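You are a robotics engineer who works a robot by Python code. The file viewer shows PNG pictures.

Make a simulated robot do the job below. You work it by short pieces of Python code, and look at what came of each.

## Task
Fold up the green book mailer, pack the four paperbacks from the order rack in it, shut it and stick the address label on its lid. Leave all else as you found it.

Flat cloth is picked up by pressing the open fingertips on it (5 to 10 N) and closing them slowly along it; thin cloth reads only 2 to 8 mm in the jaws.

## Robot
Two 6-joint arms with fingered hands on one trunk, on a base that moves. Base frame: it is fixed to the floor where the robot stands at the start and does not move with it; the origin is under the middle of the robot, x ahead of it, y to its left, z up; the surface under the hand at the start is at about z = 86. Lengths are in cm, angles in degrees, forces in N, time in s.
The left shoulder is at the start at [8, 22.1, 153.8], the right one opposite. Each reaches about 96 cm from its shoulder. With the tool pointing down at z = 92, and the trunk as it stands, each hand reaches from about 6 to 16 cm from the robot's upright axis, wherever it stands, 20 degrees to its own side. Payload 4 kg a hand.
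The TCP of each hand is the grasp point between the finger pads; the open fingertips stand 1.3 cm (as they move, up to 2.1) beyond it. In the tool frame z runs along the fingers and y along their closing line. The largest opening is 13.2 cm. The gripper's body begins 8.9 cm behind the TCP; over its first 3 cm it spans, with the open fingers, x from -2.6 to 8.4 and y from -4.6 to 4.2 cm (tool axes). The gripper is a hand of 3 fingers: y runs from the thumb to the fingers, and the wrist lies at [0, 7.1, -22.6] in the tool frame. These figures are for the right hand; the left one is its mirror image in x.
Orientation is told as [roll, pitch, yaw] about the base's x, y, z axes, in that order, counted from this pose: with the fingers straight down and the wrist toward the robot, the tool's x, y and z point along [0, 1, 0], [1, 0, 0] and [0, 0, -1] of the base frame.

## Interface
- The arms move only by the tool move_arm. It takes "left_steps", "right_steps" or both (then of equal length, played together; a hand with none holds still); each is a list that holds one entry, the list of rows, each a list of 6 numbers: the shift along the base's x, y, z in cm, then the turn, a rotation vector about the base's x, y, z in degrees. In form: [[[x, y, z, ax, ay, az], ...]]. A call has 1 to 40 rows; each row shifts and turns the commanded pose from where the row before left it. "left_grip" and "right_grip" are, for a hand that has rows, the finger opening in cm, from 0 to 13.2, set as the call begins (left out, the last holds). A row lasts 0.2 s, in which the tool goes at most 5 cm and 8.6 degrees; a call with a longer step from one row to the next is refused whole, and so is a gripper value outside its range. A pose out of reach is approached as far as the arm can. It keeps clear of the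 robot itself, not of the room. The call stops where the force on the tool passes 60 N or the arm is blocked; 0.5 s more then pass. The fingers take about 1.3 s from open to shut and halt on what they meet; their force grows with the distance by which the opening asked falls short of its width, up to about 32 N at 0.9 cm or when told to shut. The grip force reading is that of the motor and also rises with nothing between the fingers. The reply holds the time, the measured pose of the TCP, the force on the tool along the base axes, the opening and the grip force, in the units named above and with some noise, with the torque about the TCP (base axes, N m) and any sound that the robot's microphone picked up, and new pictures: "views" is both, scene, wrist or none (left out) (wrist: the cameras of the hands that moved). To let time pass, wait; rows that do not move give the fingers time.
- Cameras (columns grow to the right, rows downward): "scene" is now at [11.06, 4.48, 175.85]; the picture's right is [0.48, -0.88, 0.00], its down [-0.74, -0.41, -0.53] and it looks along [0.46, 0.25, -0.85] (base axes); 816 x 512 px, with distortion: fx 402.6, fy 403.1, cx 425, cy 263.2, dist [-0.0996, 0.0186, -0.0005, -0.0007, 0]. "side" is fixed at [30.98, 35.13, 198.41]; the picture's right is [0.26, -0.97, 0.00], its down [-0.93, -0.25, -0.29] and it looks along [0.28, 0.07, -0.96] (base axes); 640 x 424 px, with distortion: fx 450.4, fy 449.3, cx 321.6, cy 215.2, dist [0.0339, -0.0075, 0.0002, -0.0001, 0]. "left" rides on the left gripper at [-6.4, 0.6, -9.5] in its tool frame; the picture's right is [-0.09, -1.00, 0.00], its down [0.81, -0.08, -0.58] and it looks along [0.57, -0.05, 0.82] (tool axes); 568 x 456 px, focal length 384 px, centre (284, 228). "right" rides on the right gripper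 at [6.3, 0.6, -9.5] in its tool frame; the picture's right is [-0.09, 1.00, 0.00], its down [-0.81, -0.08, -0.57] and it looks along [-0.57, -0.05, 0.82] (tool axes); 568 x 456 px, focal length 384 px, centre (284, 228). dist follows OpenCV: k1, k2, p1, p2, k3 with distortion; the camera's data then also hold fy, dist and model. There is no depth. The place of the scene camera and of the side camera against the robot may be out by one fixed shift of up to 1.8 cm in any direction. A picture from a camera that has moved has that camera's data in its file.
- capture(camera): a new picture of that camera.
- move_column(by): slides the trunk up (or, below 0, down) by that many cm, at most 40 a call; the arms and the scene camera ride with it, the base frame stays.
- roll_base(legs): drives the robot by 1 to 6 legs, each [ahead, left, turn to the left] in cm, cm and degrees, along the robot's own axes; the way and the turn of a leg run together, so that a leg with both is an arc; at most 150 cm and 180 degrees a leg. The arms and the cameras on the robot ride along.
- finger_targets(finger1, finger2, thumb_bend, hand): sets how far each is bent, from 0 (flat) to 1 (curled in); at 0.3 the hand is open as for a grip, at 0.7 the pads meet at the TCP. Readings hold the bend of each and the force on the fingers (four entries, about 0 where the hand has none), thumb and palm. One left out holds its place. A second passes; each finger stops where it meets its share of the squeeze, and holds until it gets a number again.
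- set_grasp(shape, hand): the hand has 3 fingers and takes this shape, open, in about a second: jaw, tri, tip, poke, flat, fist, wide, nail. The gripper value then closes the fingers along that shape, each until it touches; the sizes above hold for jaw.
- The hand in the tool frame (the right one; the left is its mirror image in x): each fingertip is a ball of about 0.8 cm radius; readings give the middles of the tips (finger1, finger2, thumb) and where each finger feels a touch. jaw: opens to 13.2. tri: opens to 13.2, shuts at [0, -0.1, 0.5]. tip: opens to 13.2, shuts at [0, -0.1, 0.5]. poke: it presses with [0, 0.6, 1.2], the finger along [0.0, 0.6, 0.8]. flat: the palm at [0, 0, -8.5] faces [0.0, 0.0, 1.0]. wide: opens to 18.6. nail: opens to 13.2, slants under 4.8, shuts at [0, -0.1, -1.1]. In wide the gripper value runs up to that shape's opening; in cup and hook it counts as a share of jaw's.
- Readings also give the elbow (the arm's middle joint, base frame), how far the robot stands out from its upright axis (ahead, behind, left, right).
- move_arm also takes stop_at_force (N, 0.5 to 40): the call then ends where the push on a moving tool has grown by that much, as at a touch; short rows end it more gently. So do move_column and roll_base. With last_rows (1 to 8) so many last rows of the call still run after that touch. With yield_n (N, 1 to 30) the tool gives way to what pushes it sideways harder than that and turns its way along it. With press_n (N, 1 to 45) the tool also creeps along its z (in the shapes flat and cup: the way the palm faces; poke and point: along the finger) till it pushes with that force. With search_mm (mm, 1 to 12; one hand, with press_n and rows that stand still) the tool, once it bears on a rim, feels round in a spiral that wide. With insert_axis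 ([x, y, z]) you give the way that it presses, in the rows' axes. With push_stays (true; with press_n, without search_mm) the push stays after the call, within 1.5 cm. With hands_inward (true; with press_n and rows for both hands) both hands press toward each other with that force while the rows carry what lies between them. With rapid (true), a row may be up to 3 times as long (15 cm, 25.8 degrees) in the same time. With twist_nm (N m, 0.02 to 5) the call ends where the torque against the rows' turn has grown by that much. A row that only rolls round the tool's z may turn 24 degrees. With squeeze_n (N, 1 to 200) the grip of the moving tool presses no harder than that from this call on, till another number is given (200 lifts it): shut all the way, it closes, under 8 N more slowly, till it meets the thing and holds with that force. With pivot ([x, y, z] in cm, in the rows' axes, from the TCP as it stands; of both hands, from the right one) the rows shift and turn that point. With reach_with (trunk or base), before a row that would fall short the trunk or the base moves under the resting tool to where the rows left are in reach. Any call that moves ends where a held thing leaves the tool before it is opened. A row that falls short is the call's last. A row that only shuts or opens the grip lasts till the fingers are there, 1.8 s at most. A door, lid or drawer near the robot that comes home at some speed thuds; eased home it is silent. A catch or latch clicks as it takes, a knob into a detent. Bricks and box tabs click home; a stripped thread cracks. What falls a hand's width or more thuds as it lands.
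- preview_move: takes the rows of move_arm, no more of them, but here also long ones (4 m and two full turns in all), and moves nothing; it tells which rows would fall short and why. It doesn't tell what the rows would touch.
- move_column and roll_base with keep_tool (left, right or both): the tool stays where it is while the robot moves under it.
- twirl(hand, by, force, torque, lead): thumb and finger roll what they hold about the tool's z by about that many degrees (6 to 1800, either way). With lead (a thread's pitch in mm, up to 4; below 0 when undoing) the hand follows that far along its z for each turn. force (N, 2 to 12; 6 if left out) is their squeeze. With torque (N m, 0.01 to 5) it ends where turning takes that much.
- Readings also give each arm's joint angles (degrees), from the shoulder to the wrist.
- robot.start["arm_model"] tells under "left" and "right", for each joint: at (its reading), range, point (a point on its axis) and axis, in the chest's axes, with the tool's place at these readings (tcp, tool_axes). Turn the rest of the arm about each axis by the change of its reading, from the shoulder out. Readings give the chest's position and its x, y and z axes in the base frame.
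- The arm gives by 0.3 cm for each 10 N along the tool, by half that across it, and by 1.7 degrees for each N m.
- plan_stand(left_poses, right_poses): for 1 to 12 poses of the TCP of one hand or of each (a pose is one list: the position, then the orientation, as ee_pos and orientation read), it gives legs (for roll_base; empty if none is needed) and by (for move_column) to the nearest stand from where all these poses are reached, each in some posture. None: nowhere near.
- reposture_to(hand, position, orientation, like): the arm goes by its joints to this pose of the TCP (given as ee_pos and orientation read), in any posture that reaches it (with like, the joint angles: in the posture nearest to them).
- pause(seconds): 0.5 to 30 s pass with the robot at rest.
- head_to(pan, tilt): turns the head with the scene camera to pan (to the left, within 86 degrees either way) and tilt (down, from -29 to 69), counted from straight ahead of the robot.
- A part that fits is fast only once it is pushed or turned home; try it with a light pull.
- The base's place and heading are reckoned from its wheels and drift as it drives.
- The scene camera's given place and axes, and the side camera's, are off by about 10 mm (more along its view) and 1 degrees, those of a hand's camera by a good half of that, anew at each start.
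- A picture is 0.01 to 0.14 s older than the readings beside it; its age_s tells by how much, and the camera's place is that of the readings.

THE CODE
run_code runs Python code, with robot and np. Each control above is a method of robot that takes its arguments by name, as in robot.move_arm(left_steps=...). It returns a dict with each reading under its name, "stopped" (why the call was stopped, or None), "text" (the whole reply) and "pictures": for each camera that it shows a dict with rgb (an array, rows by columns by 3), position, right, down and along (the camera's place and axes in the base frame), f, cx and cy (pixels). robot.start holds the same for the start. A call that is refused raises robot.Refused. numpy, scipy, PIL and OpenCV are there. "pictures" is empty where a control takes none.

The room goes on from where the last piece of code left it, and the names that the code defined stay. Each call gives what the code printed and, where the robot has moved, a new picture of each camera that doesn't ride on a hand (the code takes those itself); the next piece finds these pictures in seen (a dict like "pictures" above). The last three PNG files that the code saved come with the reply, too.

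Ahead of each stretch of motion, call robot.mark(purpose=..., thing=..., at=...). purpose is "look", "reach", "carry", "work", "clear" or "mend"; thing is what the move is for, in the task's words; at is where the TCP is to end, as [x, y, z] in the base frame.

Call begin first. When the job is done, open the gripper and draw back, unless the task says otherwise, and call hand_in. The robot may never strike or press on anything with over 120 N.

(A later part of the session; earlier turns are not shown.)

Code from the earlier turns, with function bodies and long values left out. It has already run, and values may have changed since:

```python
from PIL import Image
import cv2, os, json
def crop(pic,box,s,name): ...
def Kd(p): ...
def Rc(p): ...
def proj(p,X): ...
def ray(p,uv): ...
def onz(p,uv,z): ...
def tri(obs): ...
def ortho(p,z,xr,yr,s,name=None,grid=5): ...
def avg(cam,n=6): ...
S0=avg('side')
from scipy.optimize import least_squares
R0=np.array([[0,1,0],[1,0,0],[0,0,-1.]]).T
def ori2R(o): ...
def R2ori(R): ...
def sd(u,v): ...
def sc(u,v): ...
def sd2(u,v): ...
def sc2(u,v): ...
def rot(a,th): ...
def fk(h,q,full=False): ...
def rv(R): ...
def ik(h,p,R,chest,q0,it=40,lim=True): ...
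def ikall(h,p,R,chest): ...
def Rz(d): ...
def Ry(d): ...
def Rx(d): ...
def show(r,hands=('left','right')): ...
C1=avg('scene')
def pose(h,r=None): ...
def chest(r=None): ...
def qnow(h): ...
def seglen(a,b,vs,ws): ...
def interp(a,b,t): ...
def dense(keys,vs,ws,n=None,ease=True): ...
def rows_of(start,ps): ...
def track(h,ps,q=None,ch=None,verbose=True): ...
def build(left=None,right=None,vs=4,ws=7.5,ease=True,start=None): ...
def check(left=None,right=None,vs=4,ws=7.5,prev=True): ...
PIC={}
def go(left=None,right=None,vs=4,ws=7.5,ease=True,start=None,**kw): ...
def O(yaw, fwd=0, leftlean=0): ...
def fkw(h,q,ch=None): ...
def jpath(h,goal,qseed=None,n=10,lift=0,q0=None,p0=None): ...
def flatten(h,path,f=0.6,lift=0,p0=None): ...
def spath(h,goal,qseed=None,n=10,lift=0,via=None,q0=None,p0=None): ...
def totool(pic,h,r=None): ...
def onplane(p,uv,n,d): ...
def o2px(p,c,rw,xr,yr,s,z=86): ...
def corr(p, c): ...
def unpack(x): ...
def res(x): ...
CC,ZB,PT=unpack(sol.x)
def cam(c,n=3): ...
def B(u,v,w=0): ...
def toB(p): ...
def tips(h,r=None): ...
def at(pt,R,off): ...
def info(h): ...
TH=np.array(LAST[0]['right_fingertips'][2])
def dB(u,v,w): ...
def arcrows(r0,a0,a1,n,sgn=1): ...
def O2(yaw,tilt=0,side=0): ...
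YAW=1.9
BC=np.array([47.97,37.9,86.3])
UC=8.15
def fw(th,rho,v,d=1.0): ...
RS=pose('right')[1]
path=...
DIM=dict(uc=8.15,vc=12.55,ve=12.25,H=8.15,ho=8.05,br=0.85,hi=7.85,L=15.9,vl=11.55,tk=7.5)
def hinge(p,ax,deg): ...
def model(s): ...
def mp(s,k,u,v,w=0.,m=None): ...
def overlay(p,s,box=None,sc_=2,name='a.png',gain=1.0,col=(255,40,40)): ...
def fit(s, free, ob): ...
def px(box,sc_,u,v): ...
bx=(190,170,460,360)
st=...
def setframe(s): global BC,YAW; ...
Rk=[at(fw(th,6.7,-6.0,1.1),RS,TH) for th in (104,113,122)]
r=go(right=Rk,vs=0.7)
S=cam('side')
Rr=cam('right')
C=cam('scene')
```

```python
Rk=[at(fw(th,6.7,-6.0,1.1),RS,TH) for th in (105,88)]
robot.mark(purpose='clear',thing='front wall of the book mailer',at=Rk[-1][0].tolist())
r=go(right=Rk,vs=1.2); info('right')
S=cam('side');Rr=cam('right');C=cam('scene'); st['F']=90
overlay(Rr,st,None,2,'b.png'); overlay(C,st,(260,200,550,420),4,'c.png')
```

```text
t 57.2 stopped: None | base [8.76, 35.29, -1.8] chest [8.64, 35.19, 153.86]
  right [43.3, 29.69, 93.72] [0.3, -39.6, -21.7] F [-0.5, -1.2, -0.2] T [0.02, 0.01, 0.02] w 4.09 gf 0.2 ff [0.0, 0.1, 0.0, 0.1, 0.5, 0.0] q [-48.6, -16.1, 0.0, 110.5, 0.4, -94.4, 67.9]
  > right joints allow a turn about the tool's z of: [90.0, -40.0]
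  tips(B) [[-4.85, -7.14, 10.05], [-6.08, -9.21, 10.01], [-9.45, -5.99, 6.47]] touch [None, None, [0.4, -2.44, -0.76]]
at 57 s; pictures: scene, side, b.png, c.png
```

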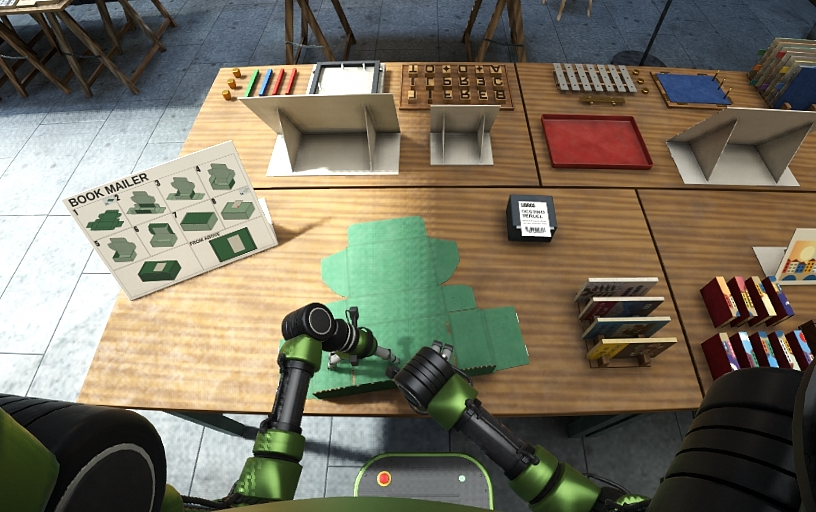

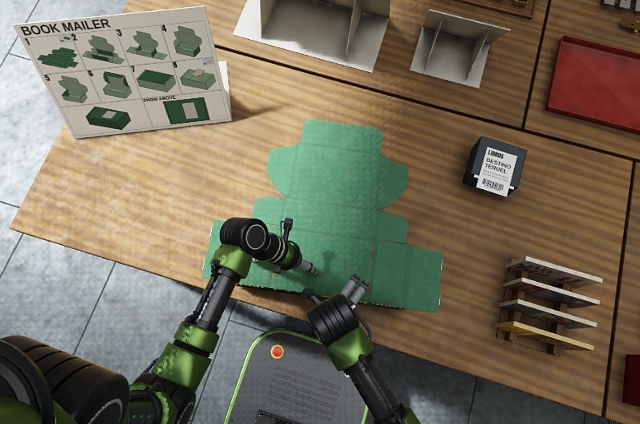

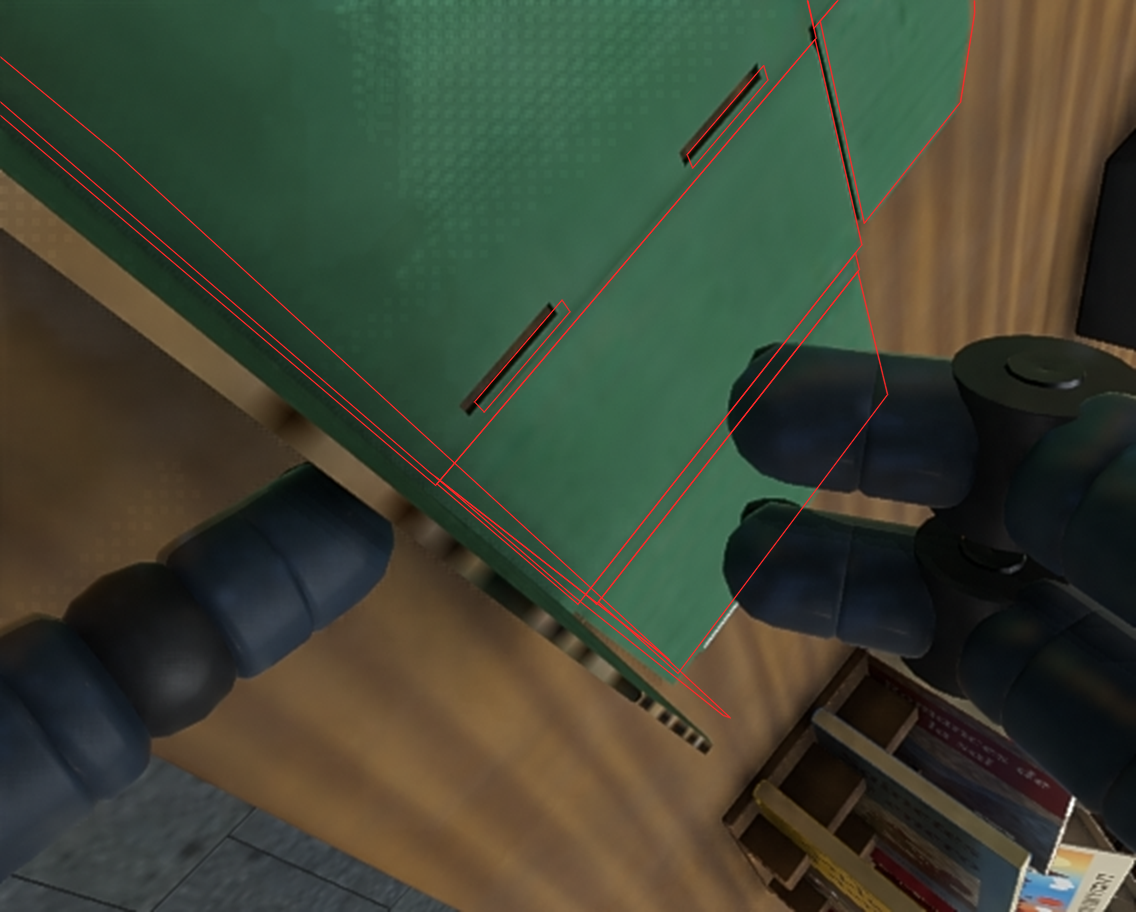

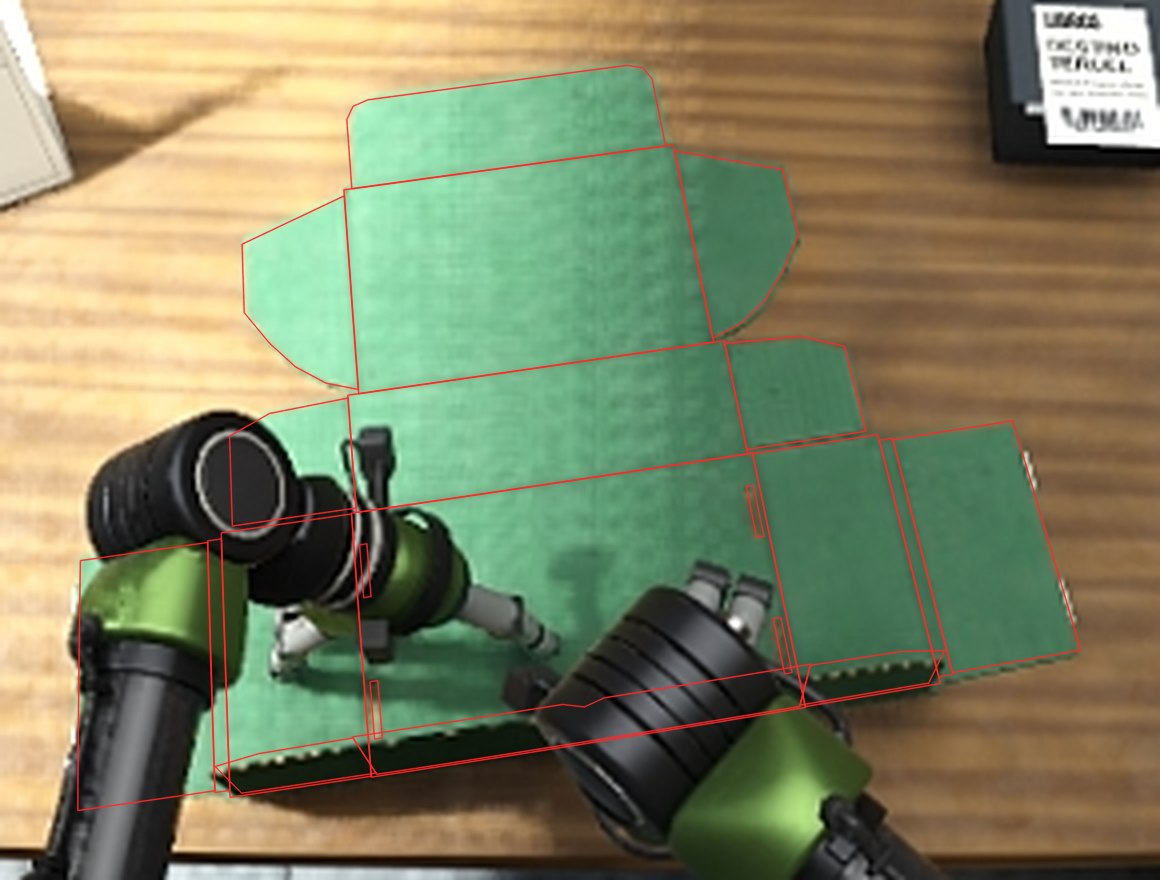

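```python
Rk=[at(fw(th,6.7,-6.3,1.1),RS,TH) for th in (100,111,121,130.5)]
robot.mark(purpose='work',thing='fold up the front wall',at=Rk[-1][0].tolist())
r=go(right=Rk,vs=1.0); info('right'); show(r,('left',))
Rr=cam('right');C=cam('scene'); st['F']=129
overlay(Rr,st,None,2,'b.png'); overlay(C,st,(260,200,550,420),4,'c.png')
```

```text
t 59.0 stopped: None | base [8.76, 35.29, -1.8] chest [8.61, 35.08, 153.79]
  right [47.64, 30.14, 92.99] [-0.5, -40.0, -21.0] F [-5.7, -1.2, 2.7] T [-0.03, 0.11, 0.13] w 3.99 gf 0.1 ff [0.0, 0.0, 0.1, 0.0, 5.7, 0.0] q [-43.4, -10.5, 0.0, 104.6, -0.1, -94.4, 62.4]
  > right joints allow a turn about the tool's z of: [90.0, -50.0]
  tips(B) [[-0.49, -7.17, 9.31], [-1.72, -9.25, 9.3], [-5.03, -6.15, 5.75]] touch [None, None, [0.5, -2.9, -0.24]]
t 59.0 stopped: None | base [8.76, 35.29, -1.8] chest [8.61, 35.08, 153.79]
  left [46.77, 47.14, 87.23] [-0.3, -0.2, 89.6] F [2.5, 1.6, 23.1] T [0.41, 0.22, 0.24] w 13.02 gf 0.0 ff [2.5, 11.9, 0.1, 0.0, 10.9, 0.0] q [-3.4, -12.4, 0.0, 97.9, 39.9, -82.9, 91.1]
  > right joints allow a turn about the tool's z of: [90.0, -50.0]
at 59 s; pictures: scene, side, b.png, c.png
```

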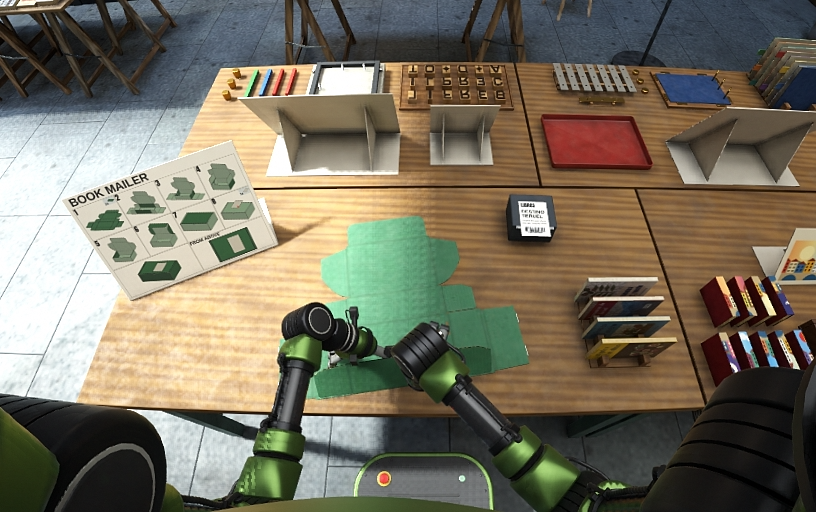

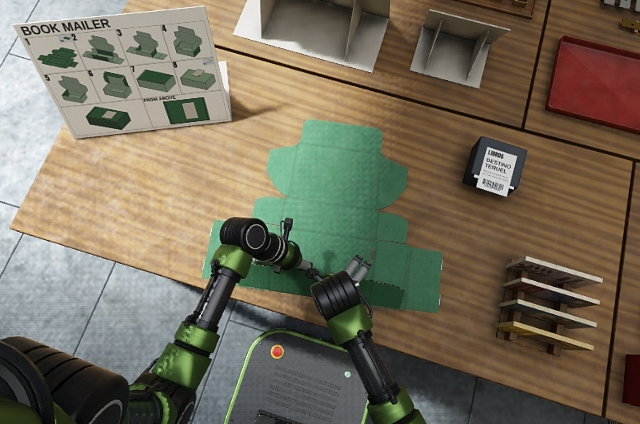

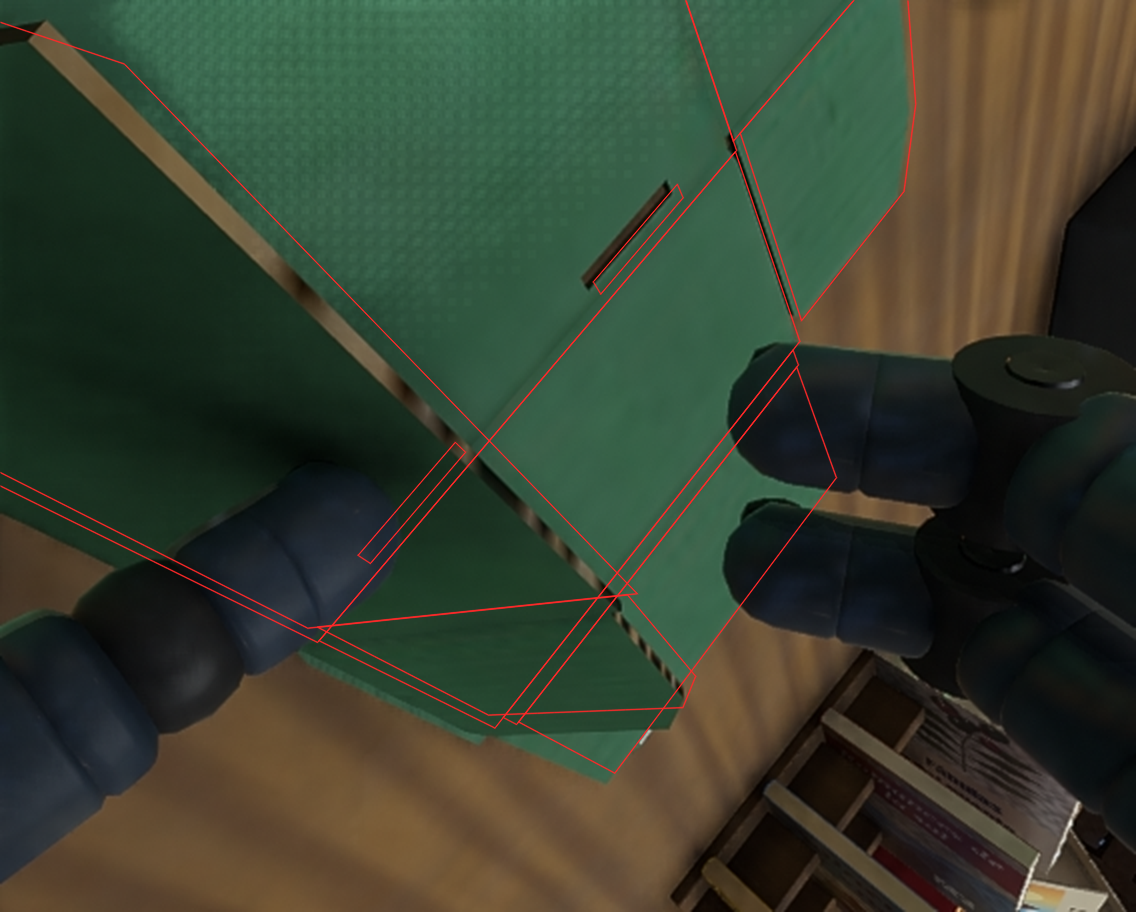

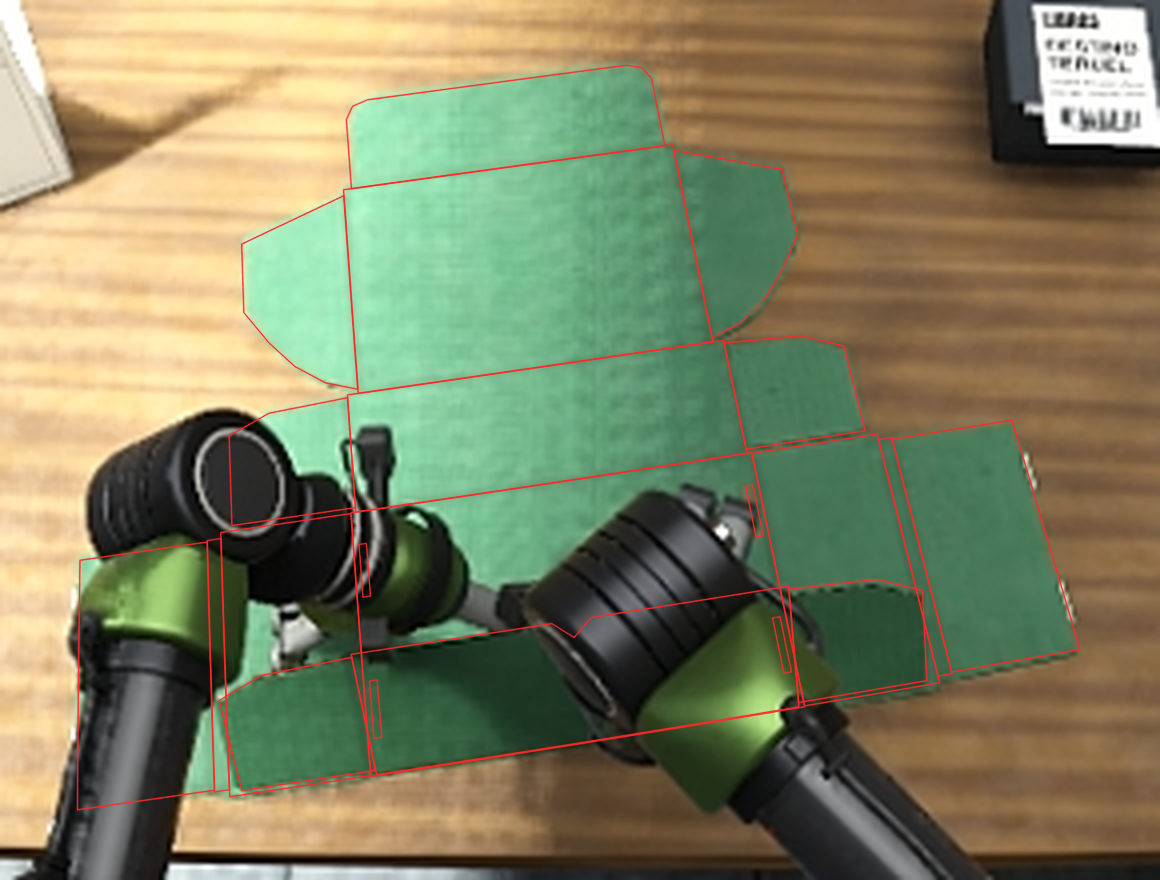

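```python
Rk=[at(fw(th,6.7,-6.3,1.1),RS,TH) for th in (116,102,86)]
robot.mark(purpose='clear',thing='front wall of the book mailer',at=Rk[-1][0].tolist())
r=go(right=Rk,vs=1.4); info('right')
Rr=cam('right');C=cam('scene'); st['F']=88
overlay(Rr,st,None,2,'b.png'); overlay(C,st,(260,200,550,420),4,'c.png')
from scipy.optimize import minimize
HL=dict(F=24.5,B=24.5,lid=23.1,tuck=22,oL=16.2,oR=16.2,iL=7.6,iR=7.6,wL=15,wR=15)
def polyA(poly):
    p=np.array(poly);x,y=p[:,0],p[:,1];x2,y2=np.roll(x,-1),np.roll(y,-1);c=x*y2-x2*y;A=c.sum()/2
    return abs(A),np.array([((x+x2)*c).sum(),((y+y2)*c).sum()])/(6*A)
GEO={k:(polyA(poly),np.array([(a,b,-0.3,1) for a,b in poly])) for k,(M,poly) in model(st).items() if not k.startswith('s')}
def statics(s0,rest,extra,free=None,rho=0.05):
    free=free or ['x','y','z','yaw','pitch','roll']+list(HL)
    def E(x):
        s=dict(s0); s.update(zip(free,x)); m=model(s); e=0
        for k,((A,c),V) in GEO.items():
            e+=A*rho*0.00981*(m[k][0]@np.array([c[0],c[1],0,1]))[2]
            e+=20*(np.minimum((V@m[k][0].T)[:,2]-86,0)**2).sum()
        for k,L in HL.items(): e+=0.5*L*1.46*np.radians(s.get(k,0)-rest.get(k,0))**2
        return e+extra(s,m)
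    so=minimize(E,[s0.get(k,86.3 if k=='z' else 0.) for k in free],method='BFGS',options=dict(maxiter=200)); s=dict(s0); s.update(zip(free,so.x)); return s
print('mass g',sum(g[0][0] for g in GEO.values())*0.05)
for v,h in ((4,8),(8,6),(8,8),(8,11)):
    p0=mp(st,'F',-14.3,v,-0.15)+[0,0,h]
    def ex(s,m): return 10*((mp(s,'F',-14.3,v,-0.15,m)-p0)**2).sum()+0.05*(s['yaw']-st['yaw'])**2
    s=statics(st,dict(F=88),ex); print(v,h,{k:round(float(x),1) for k,x in s.items()},'wing',mp(s,'wL',26,18.7),mp(s,'wL',26,13))
```

```text
t 60.6 stopped: None | base [8.77, 35.29, -1.8] chest [8.66, 35.13, 153.79]
  right [43.43, 29.37, 93.86] [-0.1, -40.3, -21.3] F [-0.5, -0.1, 0.0] T [0.03, -0.02, -0.02] w 3.99 gf 0.0 ff [0.0, 0.0, 0.1, 0.1, 0.0, 0.0] q [-48.3, -16.4, 0.0, 110.9, -0.2, -94.5, 67.3]
  > right joints allow a turn about the tool's z of: [90.0, -40.0]
  tips(B) [[-4.78, -7.44, 10.2], [-6.01, -9.52, 10.17], [-9.29, -6.41, 6.61]] touch None
mass g 112.27050000000003
4 8 {'x': 46.9, 'y': 37.7, 'yaw': 6.8, 'F': 86.4, 'z': 91.8, 'pitch': 19.2, 'roll': 0.0, 'B': 7.0, 'lid': 8.1, 'tuck': 4.0, 'oL': -2.4, 'oR': -2.4, 'iL': -1.2, 'iR': -1.2, 'wL': -0.3, 'wR': -0.3} wing [69.77 59.24 86.7 ] [70.45 53.59 86.73]
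8 6 {'x': 47.4, 'y': 37.9, 'yaw': 6.8, 'F': 86.9, 'z': 90.1, 'pitch': 14.4, 'roll': 1.6, 'B': 6.4, 'lid': 6.6, 'tuck': 1.3, 'oL': -2.5, 'oR': -2.5, 'iL': -1.3, 'iR': -1.3, 'wL': -0.3, 'wR': 0.9} wing [70.78 59.44 87.22] [71.41 53.78 87.09]
8 8 {'x': 47.0, 'y': 38.1, 'yaw': 6.8, 'F': 86.7, 'z': 91.6, 'pitch': 16.7, 'roll': 3.5, 'B': 6.5, 'lid': 7.1, 'tuck': 2.6, 'oL': -2.5, 'oR': -2.5, 'iL': -1.3, 'iR': -1.3, 'wL': -0.3, 'wR': 1.7} wing [70.43 59.48 88.36] [71.01 53.81 88.06]
8 11 {'x': 46.5, 'y': 38.4, 'yaw': 6.8, 'F': 86.4, 'z': 93.9, 'pitch': 19.2, 'roll': 6.8, 'B': 6.4, 'lid': 7.0, 'tuck': 2.9, 'oL': -2.4, 'oR': -2.4, 'iL': -1.2, 'iR': -1.2, 'wL': -0.3, 'wR': 1.7} wing [70.1  59.55 90.53] [70.56 53.9  89.93]
at 61 s; pictures: scene, side, b.png, c.png
```

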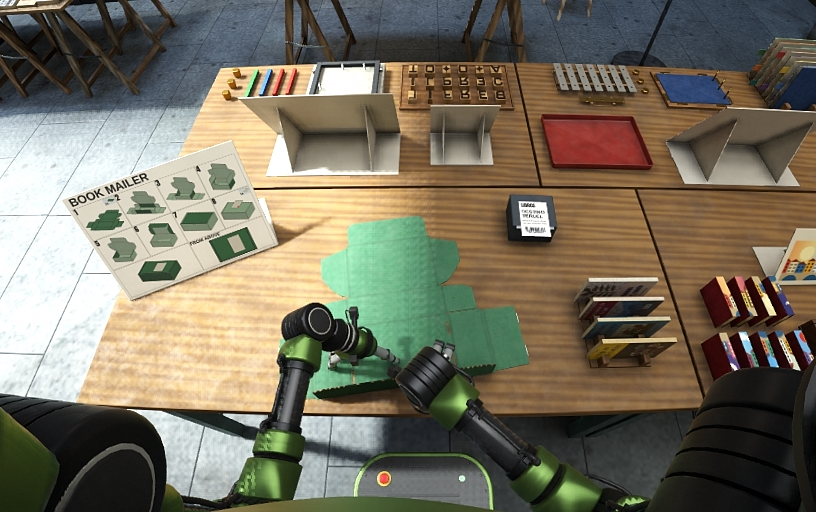

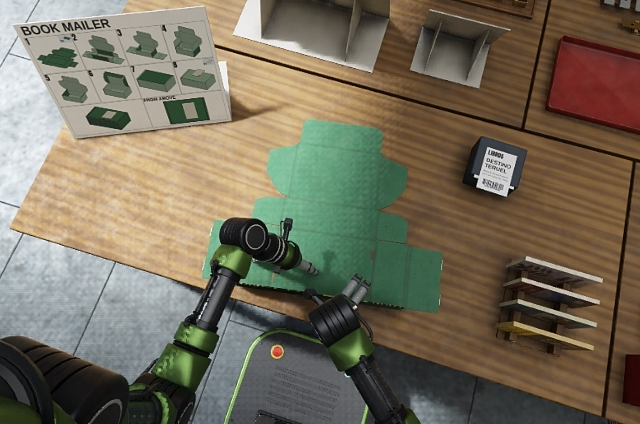

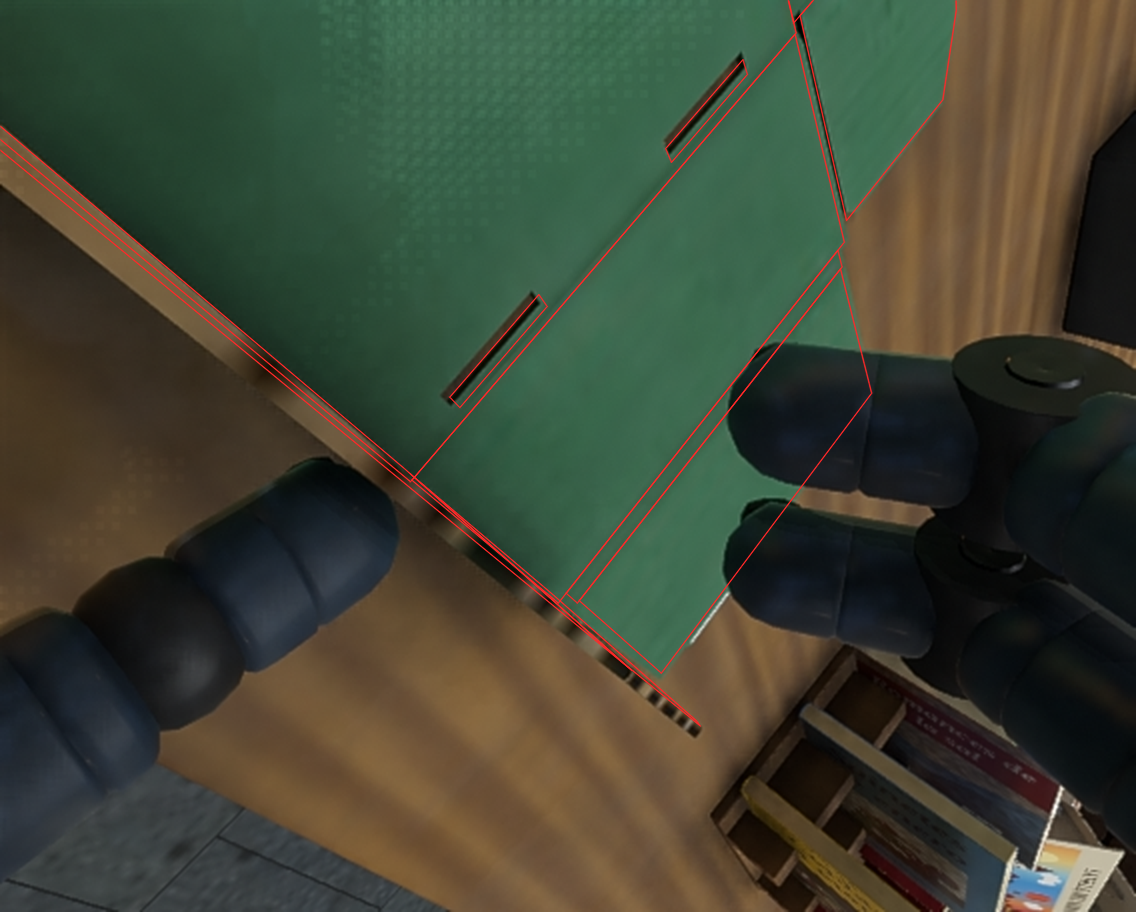

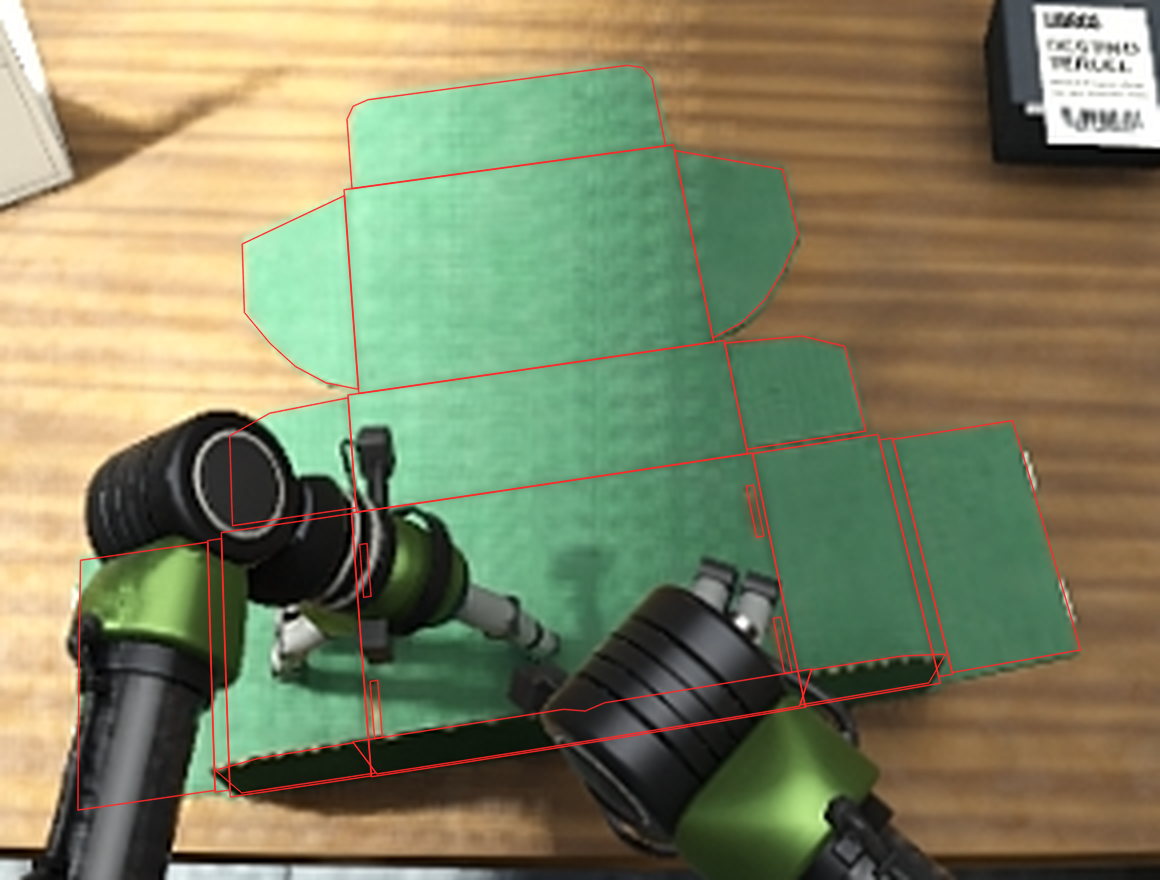

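```python
def Mw(s,m,k='F'): return m[k][0][:3,:3]
for tilt,h,roll in ((28,6,10),(28,5,12),(35,6,10),(35,7,12)):
    p0=mp(st,'F',-14.0,3.5,-0.15)+[0,0,h]
    Rg=Rz(st['yaw'])@Rx(roll)@Ry(-tilt)@Ry(90)
    def ex(s,m):
        e=rv(Rg.T@Mw(s,m)); return 10*((mp(s,'F',-14.0,3.5,-0.15,m)-p0)**2).sum()+0.5*(50*e[1]**2+500*e[0]**2+500*e[2]**2)
    s=statics(st,dict(F=88),ex); print(tilt,h,roll,{k:round(float(x),1) for k,x in s.items()},'wing',mp(s,'wL',26,18.7),mp(s,'wL',26,13))
THL=np.array([0,-7.5,0.43])
for phi in (10,25):
  for tilt in (90,100):
    R=O2(-90+phi,tilt); p,_=at(B(25,21,3),R,THL); p2,_=at(B(25,13.5,3),R,THL)
    print(phi,tilt,'wrist',p+R@[0,7.07,-22.57],[q.round().tolist() for q in ikall('left',p,R,chest())],[q.round().tolist() for q in ikall('left',p2,R,chest())])
```

```text
28 6 10 {'x': 50.3, 'y': 39.1, 'yaw': 7.0, 'F': 72.4, 'z': 91.6, 'pitch': 2.1, 'roll': 9.7, 'B': -3.4, 'lid': -0.8, 'tuck': 0.3, 'oL': -2.5, 'oR': -0.7, 'iL': -1.3, 'iR': 0.6, 'wL': -0.3, 'wR': 2.3} wing [73.89 60.75 92.62] [74.54 55.16 91.68]
28 5 12 {'x': 50.4, 'y': 39.2, 'yaw': 6.6, 'F': 73.6, 'z': 90.9, 'pitch': -0.0, 'roll': 11.3, 'B': -3.4, 'lid': -1.1, 'tuck': -0.5, 'oL': -2.5, 'oR': 2.1, 'iL': -1.3, 'iR': 3.6, 'wL': -0.3, 'wR': 4.0} wing [74.07 60.64 93.33] [74.72 55.09 92.24]
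35 6 10 {'x': 50.7, 'y': 39.1, 'yaw': 6.7, 'F': 69.3, 'z': 91.9, 'pitch': 1.0, 'roll': 9.9, 'B': -4.8, 'lid': -1.6, 'tuck': 0.4, 'oL': -2.5, 'oR': -1.5, 'iL': -1.3, 'iR': -0.2, 'wL': -0.3, 'wR': 1.2} wing [74.32 60.73 92.93] [74.96 55.15 91.98]
35 7 12 {'x': 50.7, 'y': 39.3, 'yaw': 6.7, 'F': 69.1, 'z': 92.8, 'pitch': 1.2, 'roll': 11.9, 'B': -5.2, 'lid': -2.0, 'tuck': 0.1, 'oL': -2.5, 'oR': -1.2, 'iL': -1.3, 'iR': 0.1, 'wL': -0.3, 'wR': 1.6} wing [74.27 60.92 94.16] [74.91 55.37 93.02]
10 90 wrist [ 64.78  83.78 103.87] [] []
10 100 wrist [64.15 85.86 99.65] [] []
25 90 wrist [ 59.31  81.3  103.87] [[33.0, 25.0, 40.0, 53.0, -73.0, -108.0], [33.0, 25.0, 40.0, -127.0, 73.0, 72.0]] [[24.0, 19.0, 50.0, 54.0, -69.0, -100.0], [24.0, 19.0, 50.0, -126.0, 69.0, 80.0]]
25 100 wrist [58.16 83.16 99.65] [] [[27.0, 25.0, 31.0, 68.0, -68.0, -117.0], [27.0, 26.0, 30.0, -112.0, 68.0, 63.0]]
at 61 s; pictures: none, as the robot has not moved
```

```python
S0c=corr(S0,CC['side']);C1c=corr(C1,CC['scene'])
CARD=[tri([(S0c,a),(C1c,b)]) for a,b in (((75,138),(131,301)),((232,120),(277,245)),((205,6),(233,140)),((14,25),(62,199)))]
print(CARD); CARD=np.array([c[0] for c in CARD])
THF=np.array([0,-10.2,-1.3])
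RK=O2(108,-22)
pre=at(B(22,23,8.0),RK,THF)
print(pre[0],'cam',pre[0]+RK@[-6.4,0.6,-9.5],'wrist',pre[0]+RK@[0,7.07,-22.57])
Lk=[(pose('left')[0]+[0.5,0.5,5],pose('left')[1]),(B(12,26,10),O2(100,-12))]
check(left=Lk+[pre,at(B(23,13,8.0),RK,THF)])
TN=np.array([0,0,-1.1])
for tilt,side in ((28,0),(28,10),(32,10)):
    RP=Rz(YAW)@Rx(side)@Ry(-tilt)@R0
    pp=at(mp(st,'F',-14.0,3.5,-0.15),RP,TN)
    RP2=Rz(YAW)@Rx(side+12)@Ry(-tilt)@R0
    check(right=[pp,at(mp(st,'F',-14.0,3.5,-0.15)+[0,0,9],RP2,TN)])
```

```text
[(array([ 65.89, 111.85,  84.89]), [0.5271092937262954, 0.5560284527882863]), (array([81.79, 72.73, 85.72]), [0.7806039497146489, 0.77109228980467]), (array([ 95.36,  78.1 , 112.18]), [0.5115314720643174, 0.50186768578886]), (array([ 79.12, 116.65, 112.12]), [0.8602177924711426, 0.8620082816269413])]
[64.46 71.53 89.27] cam [68.54 77.95 97.86] wrist [ 58.16  85.16 107.55]
left n 13 maxerr 0.02 bad [] min [  -2.  -13.   50.   40. -102.   71.] max [ 37.  23. 106.  63. -82.  94.] end [ 26.  17.  59.  63. -82.  79.] step 16.0
every row is in reach
left fingertips at the last pose, as now bent (base frame): [[64.9, 68.1, 85.1], [62.6, 67.3, 85.1], [69.4, 55.2, 90.8]]
right n 8 maxerr 0.00 bad [] min [ -55.  -15.   99.    1. -108.   44.] max [-49.  -5. 117.  18. -95.  65.] end [ -49.   -9.  117.   18. -108.   44.] step 8.0
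every row is in reach
right fingertips at the last pose, as now bent (base frame): [[42.6, 41.6, 102.5], [42.9, 39.3, 102.0], [37.6, 40.4, 99.7]]
right n 8 maxerr 0.00 bad [] min [ -50.  -15.  102.    2. -102.   38.] max [-43. -10. 118.  25. -94.  65.] end [ -43.  -13.  118.   25. -102.   38.] step 7.0
every row is in reach
right fingertips at the last pose, as now bent (base frame): [[42.7, 41.4, 102.6], [42.9, 39.1, 101.7], [37.6, 40.6, 99.8]]
right n 8 maxerr 0.00 bad [] min [-52. -15. 103.   1. -97.  39.] max [-45. -11. 119.  23. -91.  65.] end [-45. -15. 119.  23. -97.  39.] step 7.0
every row is in reach
right fingertips at the last pose, as now bent (base frame): [[42.6, 41.3, 102.8], [42.9, 39.1, 101.9], [37.7, 40.7, 99.6]]
at 61 s; pictures: scene, side
```

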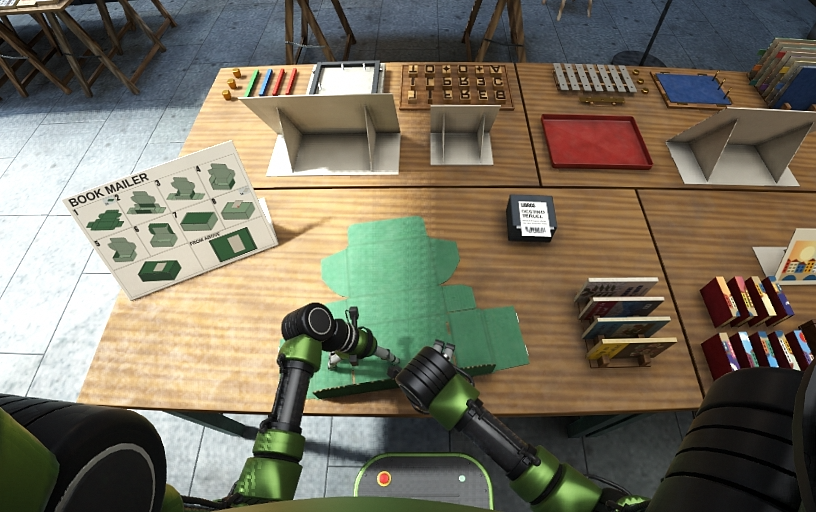

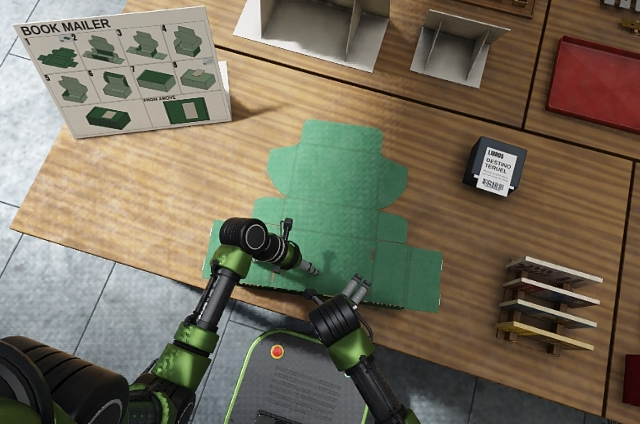

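```python
RP=Rz(YAW)@Rx(5)@Ry(-29)@R0
PP=mp(st,'F',-14.0,3.5,-0.15)
pp=at(PP,RP,TN)
pl,Rl=pose('left'); pr,Rr_=pose('right')
Lk=[(pl+[0.4,0.6,4],Rl),(B(10,24,9),O2(100,-10)),(pre[0]+[0,0,3.0],RK)]
Rk=[(pr+dB(-0.8,0.3,0),Rr_),(0.5*(pr+pp[0])+dB(-0.6,-2,0.3),interp((pr,Rr_),pp,0.5)[1]),pp]
D,stp=build(Lk,Rk,vs=3,ws=6)
# let the right hand start late
nL=len(D['left']); DR=[(pr,Rr_)]*4+dense([(pr,Rr_)]+Rk,3,6,nL-4)
stp['right_steps']=[rows_of((pr,Rr_),DR)]
print(robot.preview_move(**stp)['text'])
robot.mark(purpose='reach',thing='left wing of the lid and front wall',at=Lk[-1][0].tolist())
r=robot.move_arm(**stp,left_grip=3.0); show(r); info('right')
r=robot.finger_targets(finger1=0.92,finger2=0.92,thumb_bend=0.0,hand='left'); show(r,('left',)); print(r['left_fingertips'],r['left_bend']); info('left')
Ll=cam('left');Rr=cam('right');C=cam('scene');S=cam('side')
overlay(Ll,st,None,2,'a.png');overlay(Rr,st,None,2,'b.png'); overlay(S,st,(130,80,460,360),3.5,'c.png')
```

```text
every row is in reach
left fingertips at the last pose, as now bent (base frame): [[62.7, 77.9, 88.1], [60.5, 77.0, 88.1], [67.2, 65.0, 93.8]]
right fingertips at the last pose, as now bent (base frame): [[42.6, 41.8, 93.4], [42.8, 39.4, 93.2], [37.7, 40.3, 90.7]]
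t 64.5 stopped: None | base [8.76, 35.29, -1.8] chest [9.06, 35.5, 153.81]
  left [64.22, 71.4, 91.51] [0.3, 22.3, 114.5] F [0.1, 0.5, 0.1] T [0.0, 0.0, -0.04] w 3.0 gf 0.1 ff [0.0, 0.0, 0.0, 0.0, 0.0, 0.0] q [37.1, 19.8, 0.0, 59.6, 60.9, -94.2, 75.8]
  right [40.74, 40.62, 91.06] [5.7, -28.6, 4.2] F [-0.6, 0.2, -0.8] T [0.0, 0.02, 0.02] w 3.95 gf 0.2 ff [0.0, 0.0, 0.0, 0.1, 0.0, 0.0] q [-53.0, -8.8, 0.0, 102.1, 11.5, -97.9, 44.4]
  > left joints allow a turn about the tool's z of: [50.0, -80.0]
  > right joints allow a turn about the tool's z of: [110.0, -220.0]
  tips(B) [[-6.02, 4.68, 7.15], [-6.13, 2.28, 6.93], [-11.12, 3.69, 4.43]] touch None
t 65.9 stopped: None | base [8.76, 35.29, -1.8] chest [9.08, 35.52, 153.81]
  left [64.24, 71.41, 91.5] [0.2, 22.3, 114.5] F [-0.3, -0.3, 0.3] T [-0.01, -0.04, -0.01] w 6.96 gf 0.0 ff [0.0, 0.0, 0.0, 0.0, 0.0, 0.0] q [37.1, 19.8, 0.0, 59.5, 60.9, -94.2, 75.8]
[[-1.21, -1.87, -2.76], [1.2, -1.86, -2.71], [0.08, -10.21, -1.34]] [0.91, 0.91, 0.05]
  tips(B) [[20.37, 31.15, 8.46], [18.07, 30.42, 8.42], [21.64, 22.9, 10.31]] touch None
at 66 s; pictures: scene, side, a.png, b.png, c.png
```

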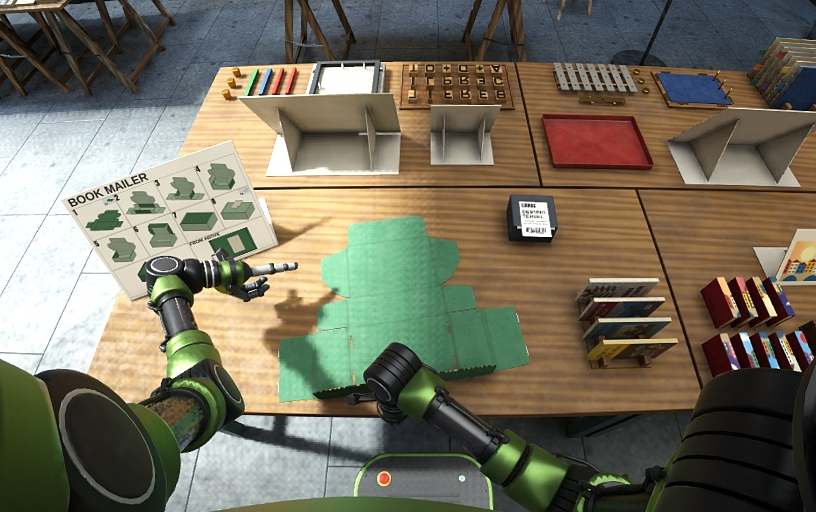

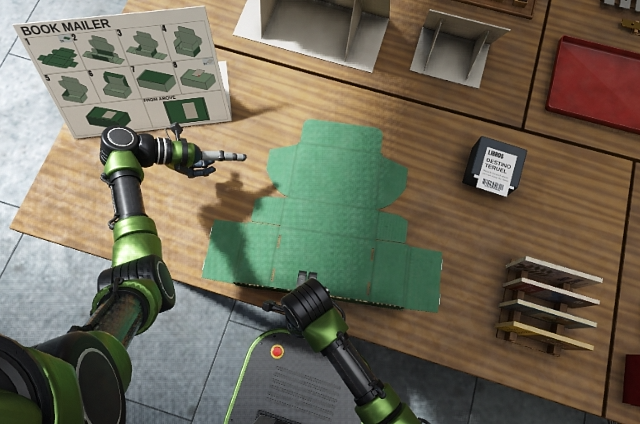

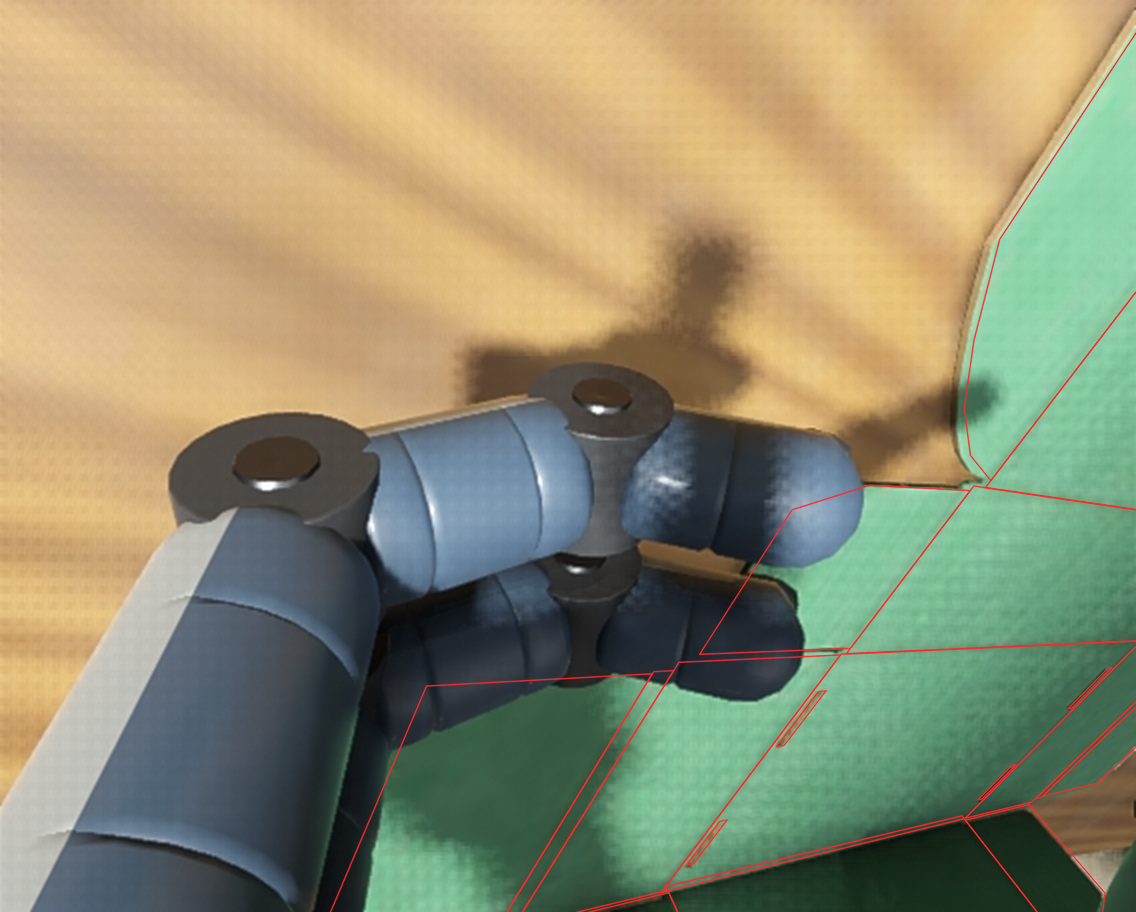

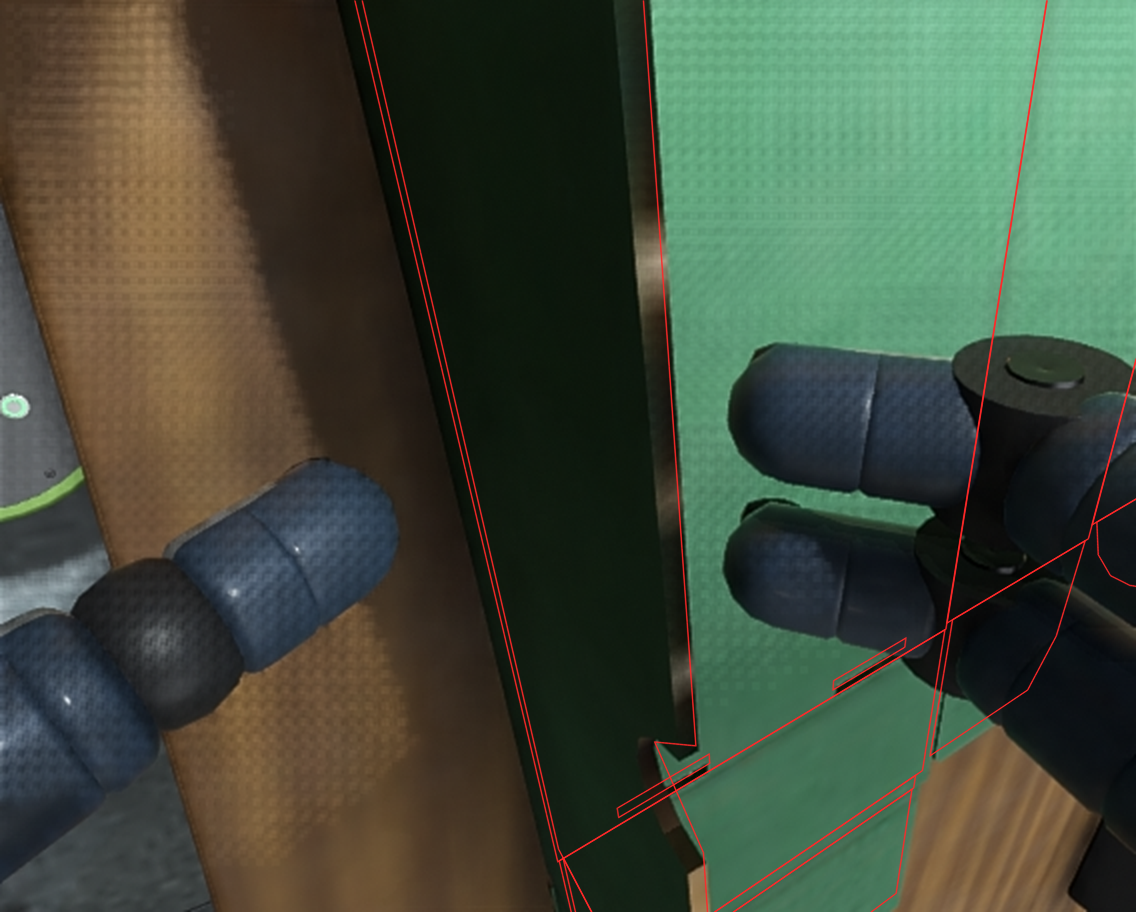

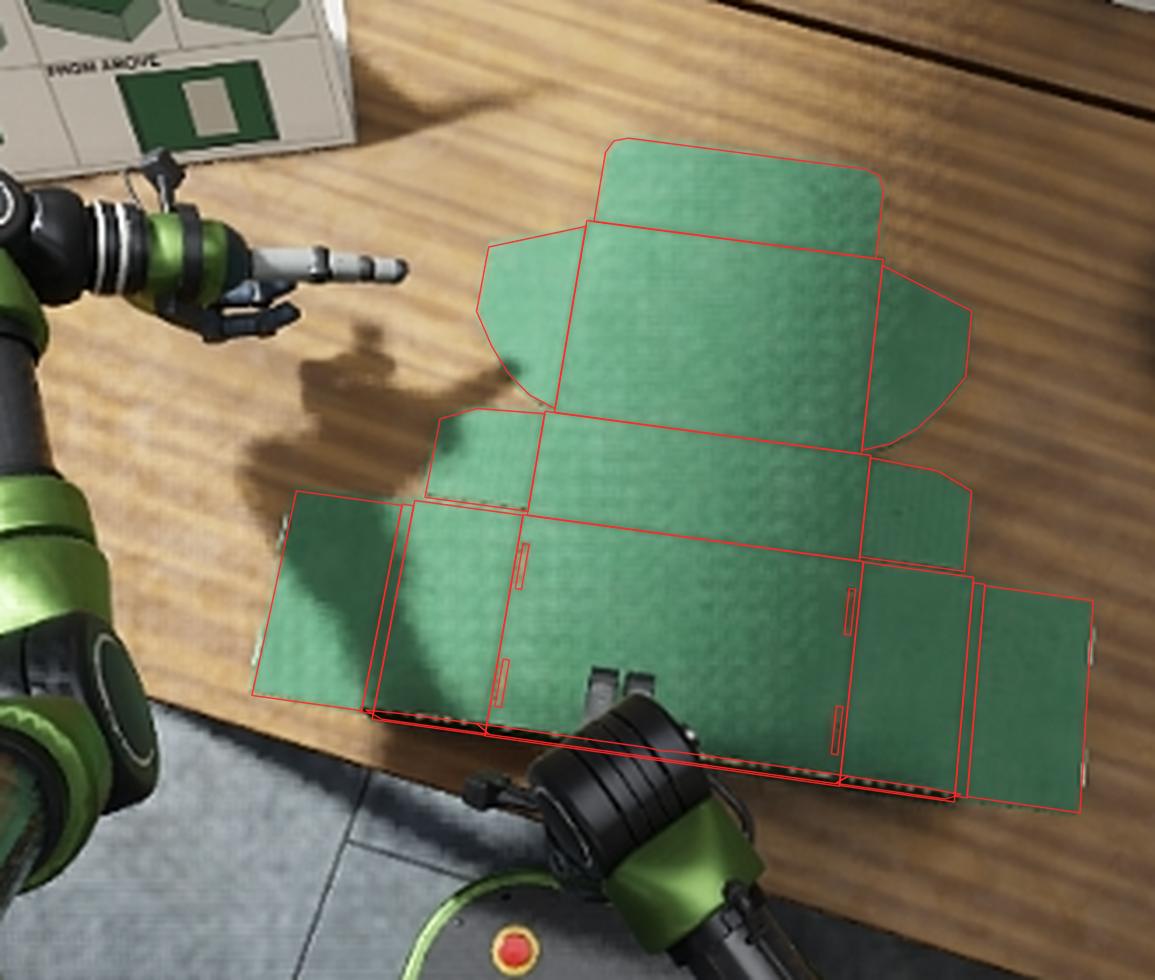

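```python
tlc=totool(Ll,'left'); KN=np.vstack([onplane(tlc,np.array([(275,462)])/2,(1,0,0),-2.35),onplane(tlc,np.array([(602,397)])/2,(1,0,0),-2.1)]); print('knuckles',KN, 'below thumb tip',(KN*[0,1,1]-THF)@RK.T)
robot.mark(purpose='reach',thing='front wall of the book mailer',at=pose('right')[0].tolist())
r=robot.move_arm(right_steps=[[[0,0,0,0,0,0]]],right_grip=0,squeeze_n=22); show(r,('right',)); info('right'); print(r['right_fingertips'])
Rr=cam('right'); overlay(Rr,st,None,2,'b.png'); Ll=cam('left'); overlay(Ll,st,None,2,'a.png')
```

```text
knuckles [[-2.35  3.1  -4.18]
 [-2.1   0.32 -2.31]] below thumb tip [[-5.63 12.17 -2.31]
 [-4.25  9.19 -3.01]]
t 68.2 stopped: None | base [8.76, 35.29, -1.8] chest [9.08, 35.53, 153.81]
  right [40.74, 40.62, 91.02] [5.6, -28.4, 4.3] F [-0.4, 0.2, -0.1] T [0.02, 0.05, 0.01] w 0.07 gf 22.1 ff [8.1, 8.1, 0.0, 0.0, 16.6, 0.0] q [-53.0, -8.8, 0.0, 102.0, 11.5, -97.9, 44.4]
  > right joints allow a turn about the tool's z of: [110.0, -220.0]
  tips(B) [[-7.86, 4.73, 6.27], [-7.85, 2.3, 6.06], [-9.29, 3.6, 5.63]] touch [[1.13, 0.3, -1.41], [-1.19, 0.32, -1.4], [0.01, -0.21, -1.04]]
[[1.2, 0.81, -1.21], [-1.24, 0.81, -1.21], [0.03, -0.7, -1.42]]
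at 68 s; pictures: scene, side, b.png, a.png
```

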